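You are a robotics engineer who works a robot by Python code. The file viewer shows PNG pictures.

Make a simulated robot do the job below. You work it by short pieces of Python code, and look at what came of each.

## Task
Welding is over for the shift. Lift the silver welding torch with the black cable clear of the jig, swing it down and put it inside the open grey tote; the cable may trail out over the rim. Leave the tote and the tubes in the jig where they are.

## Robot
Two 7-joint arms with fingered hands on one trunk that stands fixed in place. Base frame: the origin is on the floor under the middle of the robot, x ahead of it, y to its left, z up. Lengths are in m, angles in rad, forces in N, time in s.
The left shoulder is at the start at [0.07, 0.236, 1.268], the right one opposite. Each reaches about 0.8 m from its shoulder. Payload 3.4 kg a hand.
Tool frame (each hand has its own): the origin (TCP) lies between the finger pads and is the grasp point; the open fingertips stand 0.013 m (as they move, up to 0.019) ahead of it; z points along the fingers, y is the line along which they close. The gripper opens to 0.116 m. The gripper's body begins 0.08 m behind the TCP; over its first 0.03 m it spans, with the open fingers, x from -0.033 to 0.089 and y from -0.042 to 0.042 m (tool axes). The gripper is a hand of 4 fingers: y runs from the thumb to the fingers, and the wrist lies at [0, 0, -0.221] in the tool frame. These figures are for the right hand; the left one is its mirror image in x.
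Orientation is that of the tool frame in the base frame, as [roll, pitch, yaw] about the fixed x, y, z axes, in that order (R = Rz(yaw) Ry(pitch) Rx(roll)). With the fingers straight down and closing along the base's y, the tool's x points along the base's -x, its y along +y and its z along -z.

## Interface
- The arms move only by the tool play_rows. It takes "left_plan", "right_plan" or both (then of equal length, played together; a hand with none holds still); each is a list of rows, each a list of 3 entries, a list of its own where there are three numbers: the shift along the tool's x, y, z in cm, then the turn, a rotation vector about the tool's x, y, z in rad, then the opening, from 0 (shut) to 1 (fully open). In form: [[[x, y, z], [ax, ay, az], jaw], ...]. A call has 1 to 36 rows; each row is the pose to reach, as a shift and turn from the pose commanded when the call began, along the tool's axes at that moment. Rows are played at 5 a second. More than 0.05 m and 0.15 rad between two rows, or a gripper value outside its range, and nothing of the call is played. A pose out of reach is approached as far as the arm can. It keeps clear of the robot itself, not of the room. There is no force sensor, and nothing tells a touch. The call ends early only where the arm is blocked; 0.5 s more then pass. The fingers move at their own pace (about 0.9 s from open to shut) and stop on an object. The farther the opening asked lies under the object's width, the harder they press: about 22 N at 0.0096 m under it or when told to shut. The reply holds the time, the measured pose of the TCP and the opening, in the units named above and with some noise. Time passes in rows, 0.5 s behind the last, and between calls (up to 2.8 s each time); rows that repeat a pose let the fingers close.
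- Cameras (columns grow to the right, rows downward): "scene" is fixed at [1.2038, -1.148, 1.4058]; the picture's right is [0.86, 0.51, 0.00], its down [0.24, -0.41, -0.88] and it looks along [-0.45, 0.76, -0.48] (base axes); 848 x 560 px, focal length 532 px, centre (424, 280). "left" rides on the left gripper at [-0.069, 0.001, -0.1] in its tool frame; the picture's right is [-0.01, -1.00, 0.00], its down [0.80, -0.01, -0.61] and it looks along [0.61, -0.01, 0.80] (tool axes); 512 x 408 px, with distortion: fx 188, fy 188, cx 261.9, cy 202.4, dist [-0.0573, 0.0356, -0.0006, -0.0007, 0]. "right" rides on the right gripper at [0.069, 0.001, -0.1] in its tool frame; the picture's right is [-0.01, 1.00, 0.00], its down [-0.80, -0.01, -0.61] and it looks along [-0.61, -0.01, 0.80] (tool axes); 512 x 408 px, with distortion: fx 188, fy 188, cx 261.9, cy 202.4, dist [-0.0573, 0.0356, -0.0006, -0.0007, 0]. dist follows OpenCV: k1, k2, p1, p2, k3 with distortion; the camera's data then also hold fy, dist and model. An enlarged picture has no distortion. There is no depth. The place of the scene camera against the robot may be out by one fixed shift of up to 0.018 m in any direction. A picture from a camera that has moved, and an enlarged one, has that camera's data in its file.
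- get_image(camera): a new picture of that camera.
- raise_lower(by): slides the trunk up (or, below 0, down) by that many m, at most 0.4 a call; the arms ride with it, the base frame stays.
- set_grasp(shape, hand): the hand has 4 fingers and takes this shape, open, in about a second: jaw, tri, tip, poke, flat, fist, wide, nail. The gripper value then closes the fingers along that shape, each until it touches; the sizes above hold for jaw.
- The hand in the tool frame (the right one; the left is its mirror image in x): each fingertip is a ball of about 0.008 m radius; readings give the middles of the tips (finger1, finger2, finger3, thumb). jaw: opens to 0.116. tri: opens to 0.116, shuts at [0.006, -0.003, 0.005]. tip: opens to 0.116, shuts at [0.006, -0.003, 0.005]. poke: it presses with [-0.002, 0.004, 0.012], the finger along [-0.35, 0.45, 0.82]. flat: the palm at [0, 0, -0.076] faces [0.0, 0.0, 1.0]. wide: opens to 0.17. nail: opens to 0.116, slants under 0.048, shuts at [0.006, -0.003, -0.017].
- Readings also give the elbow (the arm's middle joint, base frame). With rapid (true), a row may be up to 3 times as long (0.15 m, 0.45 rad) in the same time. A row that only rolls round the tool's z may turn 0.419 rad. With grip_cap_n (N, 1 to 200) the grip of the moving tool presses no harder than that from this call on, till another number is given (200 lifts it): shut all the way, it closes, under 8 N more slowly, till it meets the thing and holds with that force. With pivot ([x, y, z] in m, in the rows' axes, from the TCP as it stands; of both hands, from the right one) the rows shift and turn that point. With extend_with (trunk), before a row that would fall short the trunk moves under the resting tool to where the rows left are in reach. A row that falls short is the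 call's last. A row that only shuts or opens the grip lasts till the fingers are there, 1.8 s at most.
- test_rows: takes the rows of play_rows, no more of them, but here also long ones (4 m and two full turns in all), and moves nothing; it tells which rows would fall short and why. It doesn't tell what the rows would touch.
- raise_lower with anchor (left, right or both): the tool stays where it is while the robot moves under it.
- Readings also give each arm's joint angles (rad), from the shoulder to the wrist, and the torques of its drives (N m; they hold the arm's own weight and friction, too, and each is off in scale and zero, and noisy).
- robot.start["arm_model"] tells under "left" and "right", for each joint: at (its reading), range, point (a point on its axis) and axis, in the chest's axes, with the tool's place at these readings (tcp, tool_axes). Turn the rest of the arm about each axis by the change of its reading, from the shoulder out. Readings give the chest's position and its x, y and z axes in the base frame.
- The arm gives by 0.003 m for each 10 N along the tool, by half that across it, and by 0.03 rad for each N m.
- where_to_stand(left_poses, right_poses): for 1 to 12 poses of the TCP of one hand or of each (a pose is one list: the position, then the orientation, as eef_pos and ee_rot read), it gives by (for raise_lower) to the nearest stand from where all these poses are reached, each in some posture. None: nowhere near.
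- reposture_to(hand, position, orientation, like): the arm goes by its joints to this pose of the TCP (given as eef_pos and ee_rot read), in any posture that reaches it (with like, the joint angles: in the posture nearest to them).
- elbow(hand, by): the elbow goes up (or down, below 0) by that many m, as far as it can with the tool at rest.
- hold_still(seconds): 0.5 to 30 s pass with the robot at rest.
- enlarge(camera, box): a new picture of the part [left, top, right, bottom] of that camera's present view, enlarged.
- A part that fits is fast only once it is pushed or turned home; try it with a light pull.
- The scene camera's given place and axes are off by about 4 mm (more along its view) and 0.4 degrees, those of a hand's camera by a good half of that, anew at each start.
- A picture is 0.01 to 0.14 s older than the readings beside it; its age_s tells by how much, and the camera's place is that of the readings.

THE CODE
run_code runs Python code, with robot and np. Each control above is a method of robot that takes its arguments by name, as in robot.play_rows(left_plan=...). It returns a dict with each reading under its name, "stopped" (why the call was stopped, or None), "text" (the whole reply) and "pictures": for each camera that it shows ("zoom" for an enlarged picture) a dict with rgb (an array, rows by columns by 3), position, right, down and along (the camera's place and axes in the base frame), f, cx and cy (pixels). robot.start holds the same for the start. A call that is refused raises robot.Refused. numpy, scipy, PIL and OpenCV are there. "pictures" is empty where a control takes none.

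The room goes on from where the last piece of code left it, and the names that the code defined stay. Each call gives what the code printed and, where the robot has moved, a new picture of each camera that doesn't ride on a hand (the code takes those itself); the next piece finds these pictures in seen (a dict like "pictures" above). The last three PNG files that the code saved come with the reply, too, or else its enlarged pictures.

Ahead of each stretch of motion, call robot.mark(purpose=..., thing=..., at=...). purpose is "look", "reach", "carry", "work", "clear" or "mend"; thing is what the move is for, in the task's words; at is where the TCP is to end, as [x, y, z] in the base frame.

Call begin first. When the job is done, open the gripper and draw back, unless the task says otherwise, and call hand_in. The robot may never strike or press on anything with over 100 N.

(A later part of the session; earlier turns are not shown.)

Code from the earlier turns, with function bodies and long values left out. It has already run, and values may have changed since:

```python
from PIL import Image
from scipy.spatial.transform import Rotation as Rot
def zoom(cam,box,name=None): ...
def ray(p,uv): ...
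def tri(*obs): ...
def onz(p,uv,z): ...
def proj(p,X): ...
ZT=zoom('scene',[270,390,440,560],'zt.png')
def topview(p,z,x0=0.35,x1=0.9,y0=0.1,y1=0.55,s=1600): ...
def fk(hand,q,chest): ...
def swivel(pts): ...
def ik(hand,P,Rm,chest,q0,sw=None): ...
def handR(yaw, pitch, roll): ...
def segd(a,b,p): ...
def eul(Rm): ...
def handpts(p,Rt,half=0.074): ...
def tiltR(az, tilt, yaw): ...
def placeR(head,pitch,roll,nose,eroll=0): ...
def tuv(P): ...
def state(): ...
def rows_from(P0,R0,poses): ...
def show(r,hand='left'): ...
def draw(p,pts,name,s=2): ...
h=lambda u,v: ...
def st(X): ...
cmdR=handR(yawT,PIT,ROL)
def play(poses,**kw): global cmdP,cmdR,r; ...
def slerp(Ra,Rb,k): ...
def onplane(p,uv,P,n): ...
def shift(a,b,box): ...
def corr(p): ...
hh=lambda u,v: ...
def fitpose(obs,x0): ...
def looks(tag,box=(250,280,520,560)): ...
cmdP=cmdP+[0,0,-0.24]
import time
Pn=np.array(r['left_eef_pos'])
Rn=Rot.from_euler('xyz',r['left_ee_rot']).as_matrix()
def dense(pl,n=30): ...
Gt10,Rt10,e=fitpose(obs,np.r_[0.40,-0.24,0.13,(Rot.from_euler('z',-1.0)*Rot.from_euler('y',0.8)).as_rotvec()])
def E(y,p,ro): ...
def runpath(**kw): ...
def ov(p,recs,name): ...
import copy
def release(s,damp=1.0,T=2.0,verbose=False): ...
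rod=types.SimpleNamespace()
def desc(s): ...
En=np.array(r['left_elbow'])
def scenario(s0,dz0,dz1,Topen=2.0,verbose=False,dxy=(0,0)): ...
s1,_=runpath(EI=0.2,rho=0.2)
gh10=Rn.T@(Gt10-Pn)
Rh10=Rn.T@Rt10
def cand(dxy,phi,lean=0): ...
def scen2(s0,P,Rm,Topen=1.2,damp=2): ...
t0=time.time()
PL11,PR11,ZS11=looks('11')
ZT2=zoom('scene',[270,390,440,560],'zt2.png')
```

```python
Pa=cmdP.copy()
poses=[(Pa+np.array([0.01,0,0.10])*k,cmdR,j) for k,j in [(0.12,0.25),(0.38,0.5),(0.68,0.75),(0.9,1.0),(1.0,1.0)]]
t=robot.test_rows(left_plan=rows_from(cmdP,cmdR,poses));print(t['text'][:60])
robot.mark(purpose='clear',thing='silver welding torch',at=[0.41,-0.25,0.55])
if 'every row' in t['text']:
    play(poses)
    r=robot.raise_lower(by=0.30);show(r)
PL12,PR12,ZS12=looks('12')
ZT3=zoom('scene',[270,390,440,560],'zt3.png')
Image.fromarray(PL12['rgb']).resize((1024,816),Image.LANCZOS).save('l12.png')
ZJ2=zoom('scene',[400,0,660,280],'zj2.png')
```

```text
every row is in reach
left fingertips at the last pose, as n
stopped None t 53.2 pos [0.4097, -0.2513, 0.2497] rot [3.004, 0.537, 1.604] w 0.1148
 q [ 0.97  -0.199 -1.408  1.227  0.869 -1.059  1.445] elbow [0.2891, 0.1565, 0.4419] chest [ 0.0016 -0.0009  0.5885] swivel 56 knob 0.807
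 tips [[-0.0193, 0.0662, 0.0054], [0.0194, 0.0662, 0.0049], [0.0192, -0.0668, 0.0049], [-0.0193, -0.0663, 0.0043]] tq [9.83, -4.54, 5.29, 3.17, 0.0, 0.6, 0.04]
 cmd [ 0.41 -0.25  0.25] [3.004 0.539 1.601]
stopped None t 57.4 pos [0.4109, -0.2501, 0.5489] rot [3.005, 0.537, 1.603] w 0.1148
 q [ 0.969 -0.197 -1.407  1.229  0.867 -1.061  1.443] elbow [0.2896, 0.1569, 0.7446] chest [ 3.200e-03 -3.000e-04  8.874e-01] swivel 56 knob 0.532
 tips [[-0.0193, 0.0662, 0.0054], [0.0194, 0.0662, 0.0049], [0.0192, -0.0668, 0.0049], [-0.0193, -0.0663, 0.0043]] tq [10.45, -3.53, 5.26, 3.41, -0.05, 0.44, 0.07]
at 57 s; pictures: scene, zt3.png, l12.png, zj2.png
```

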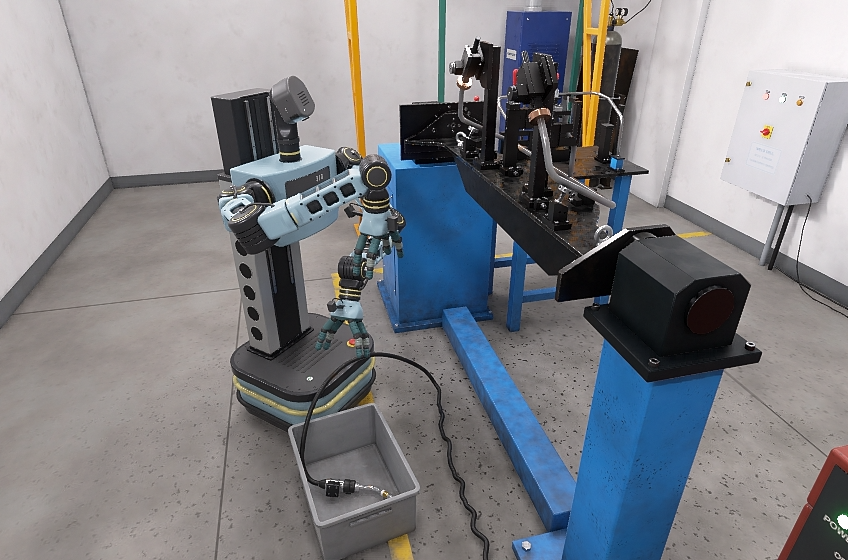

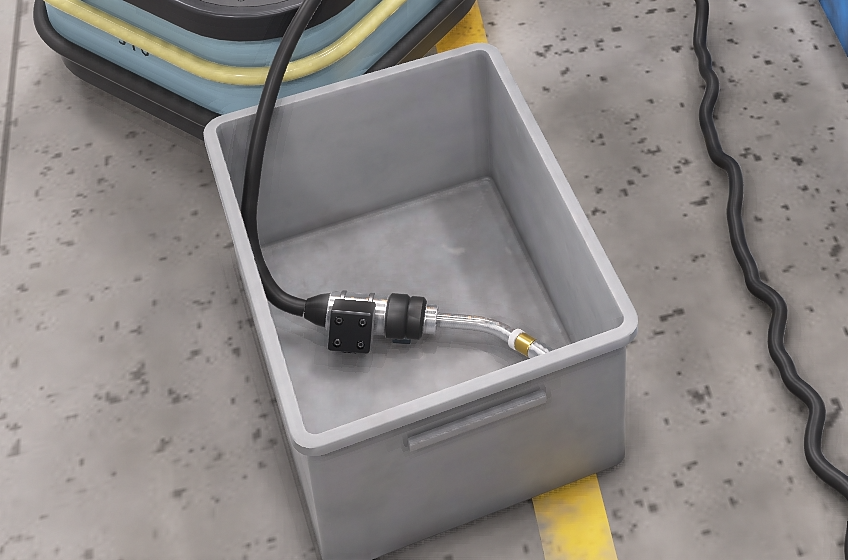

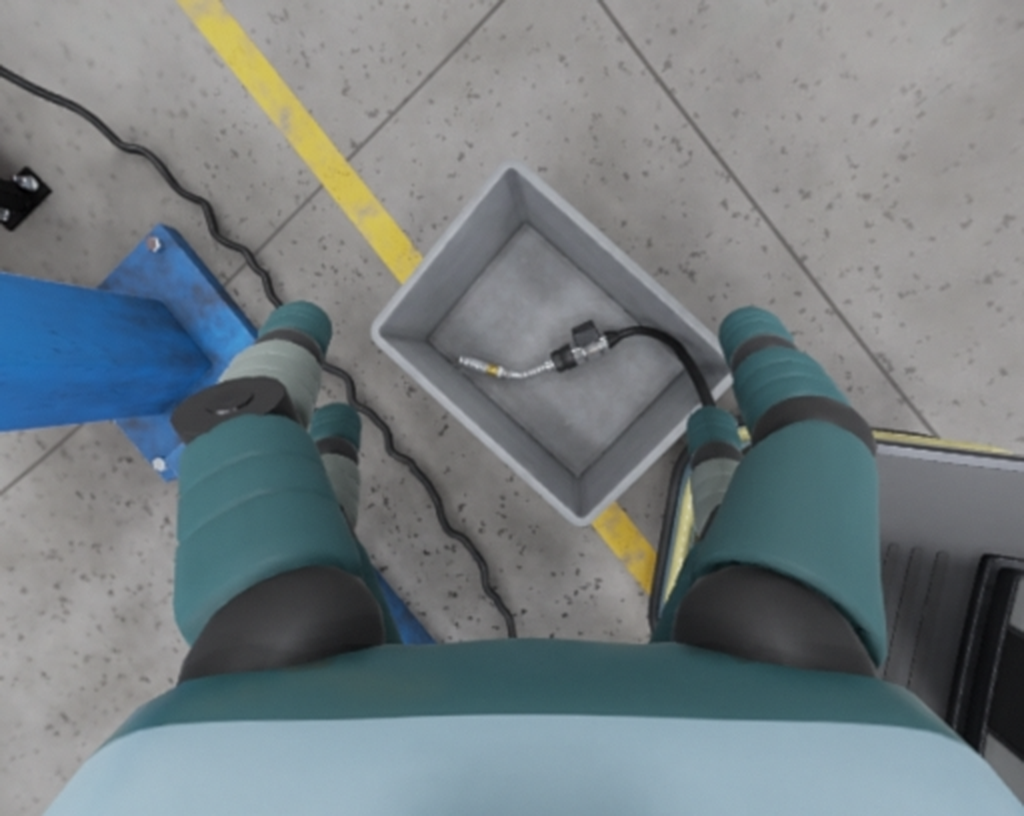

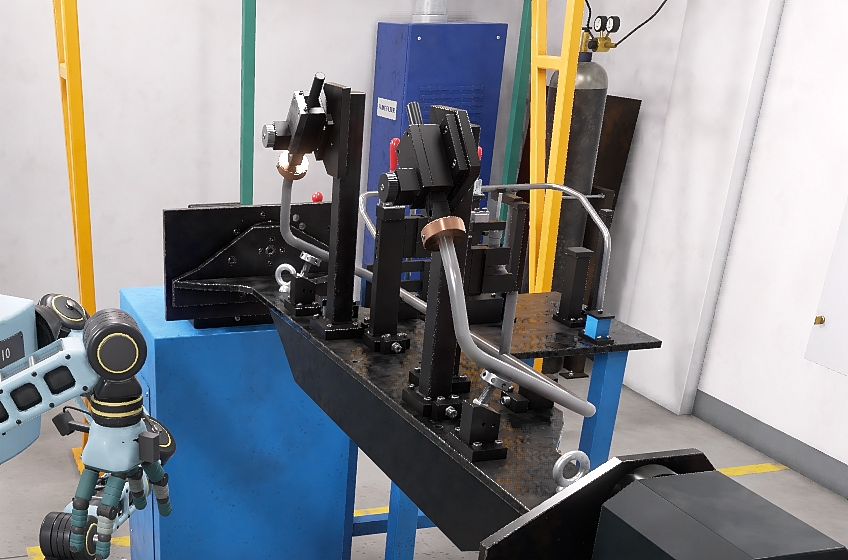

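```python
r=robot.hold_still(seconds=4.0)
ZT4=zoom('scene',[270,390,440,560],'zt4.png')
print(shift(ZT3['rgb'],ZT4['rgb'],(300,285,440,355)),shift(ZT3['rgb'],ZT4['rgb'],(595,310,645,360)))
```

```text
(0, 1, 0.97) (0, 0, 1.0)
at 61 s; pictures: scene, zt4.png
```

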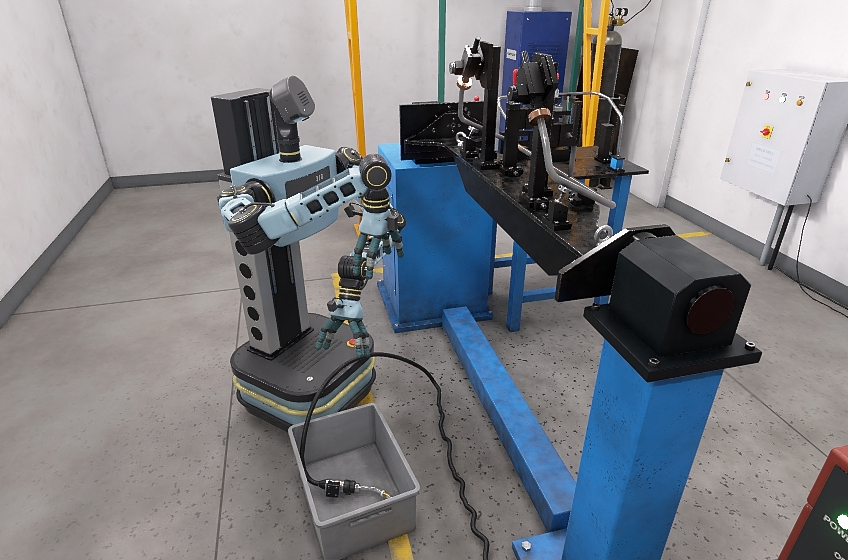

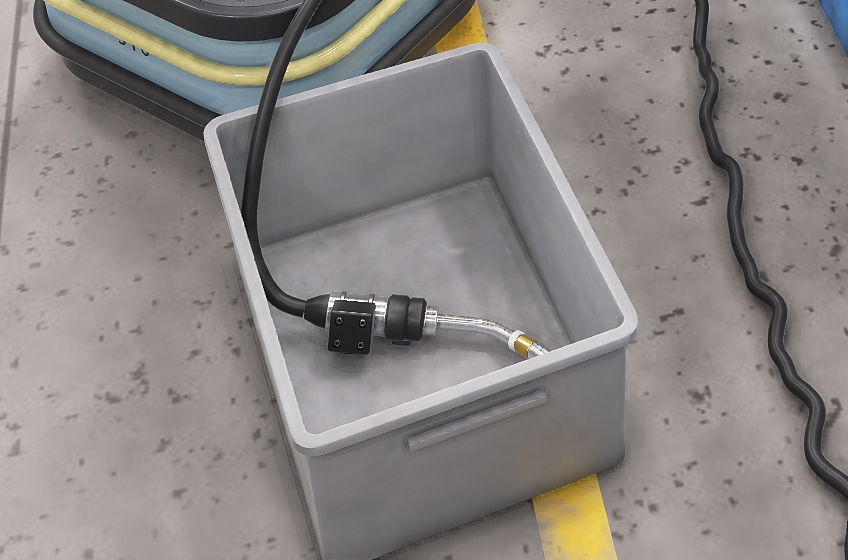

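Request:
hand_in()

```text
Handed in.
```

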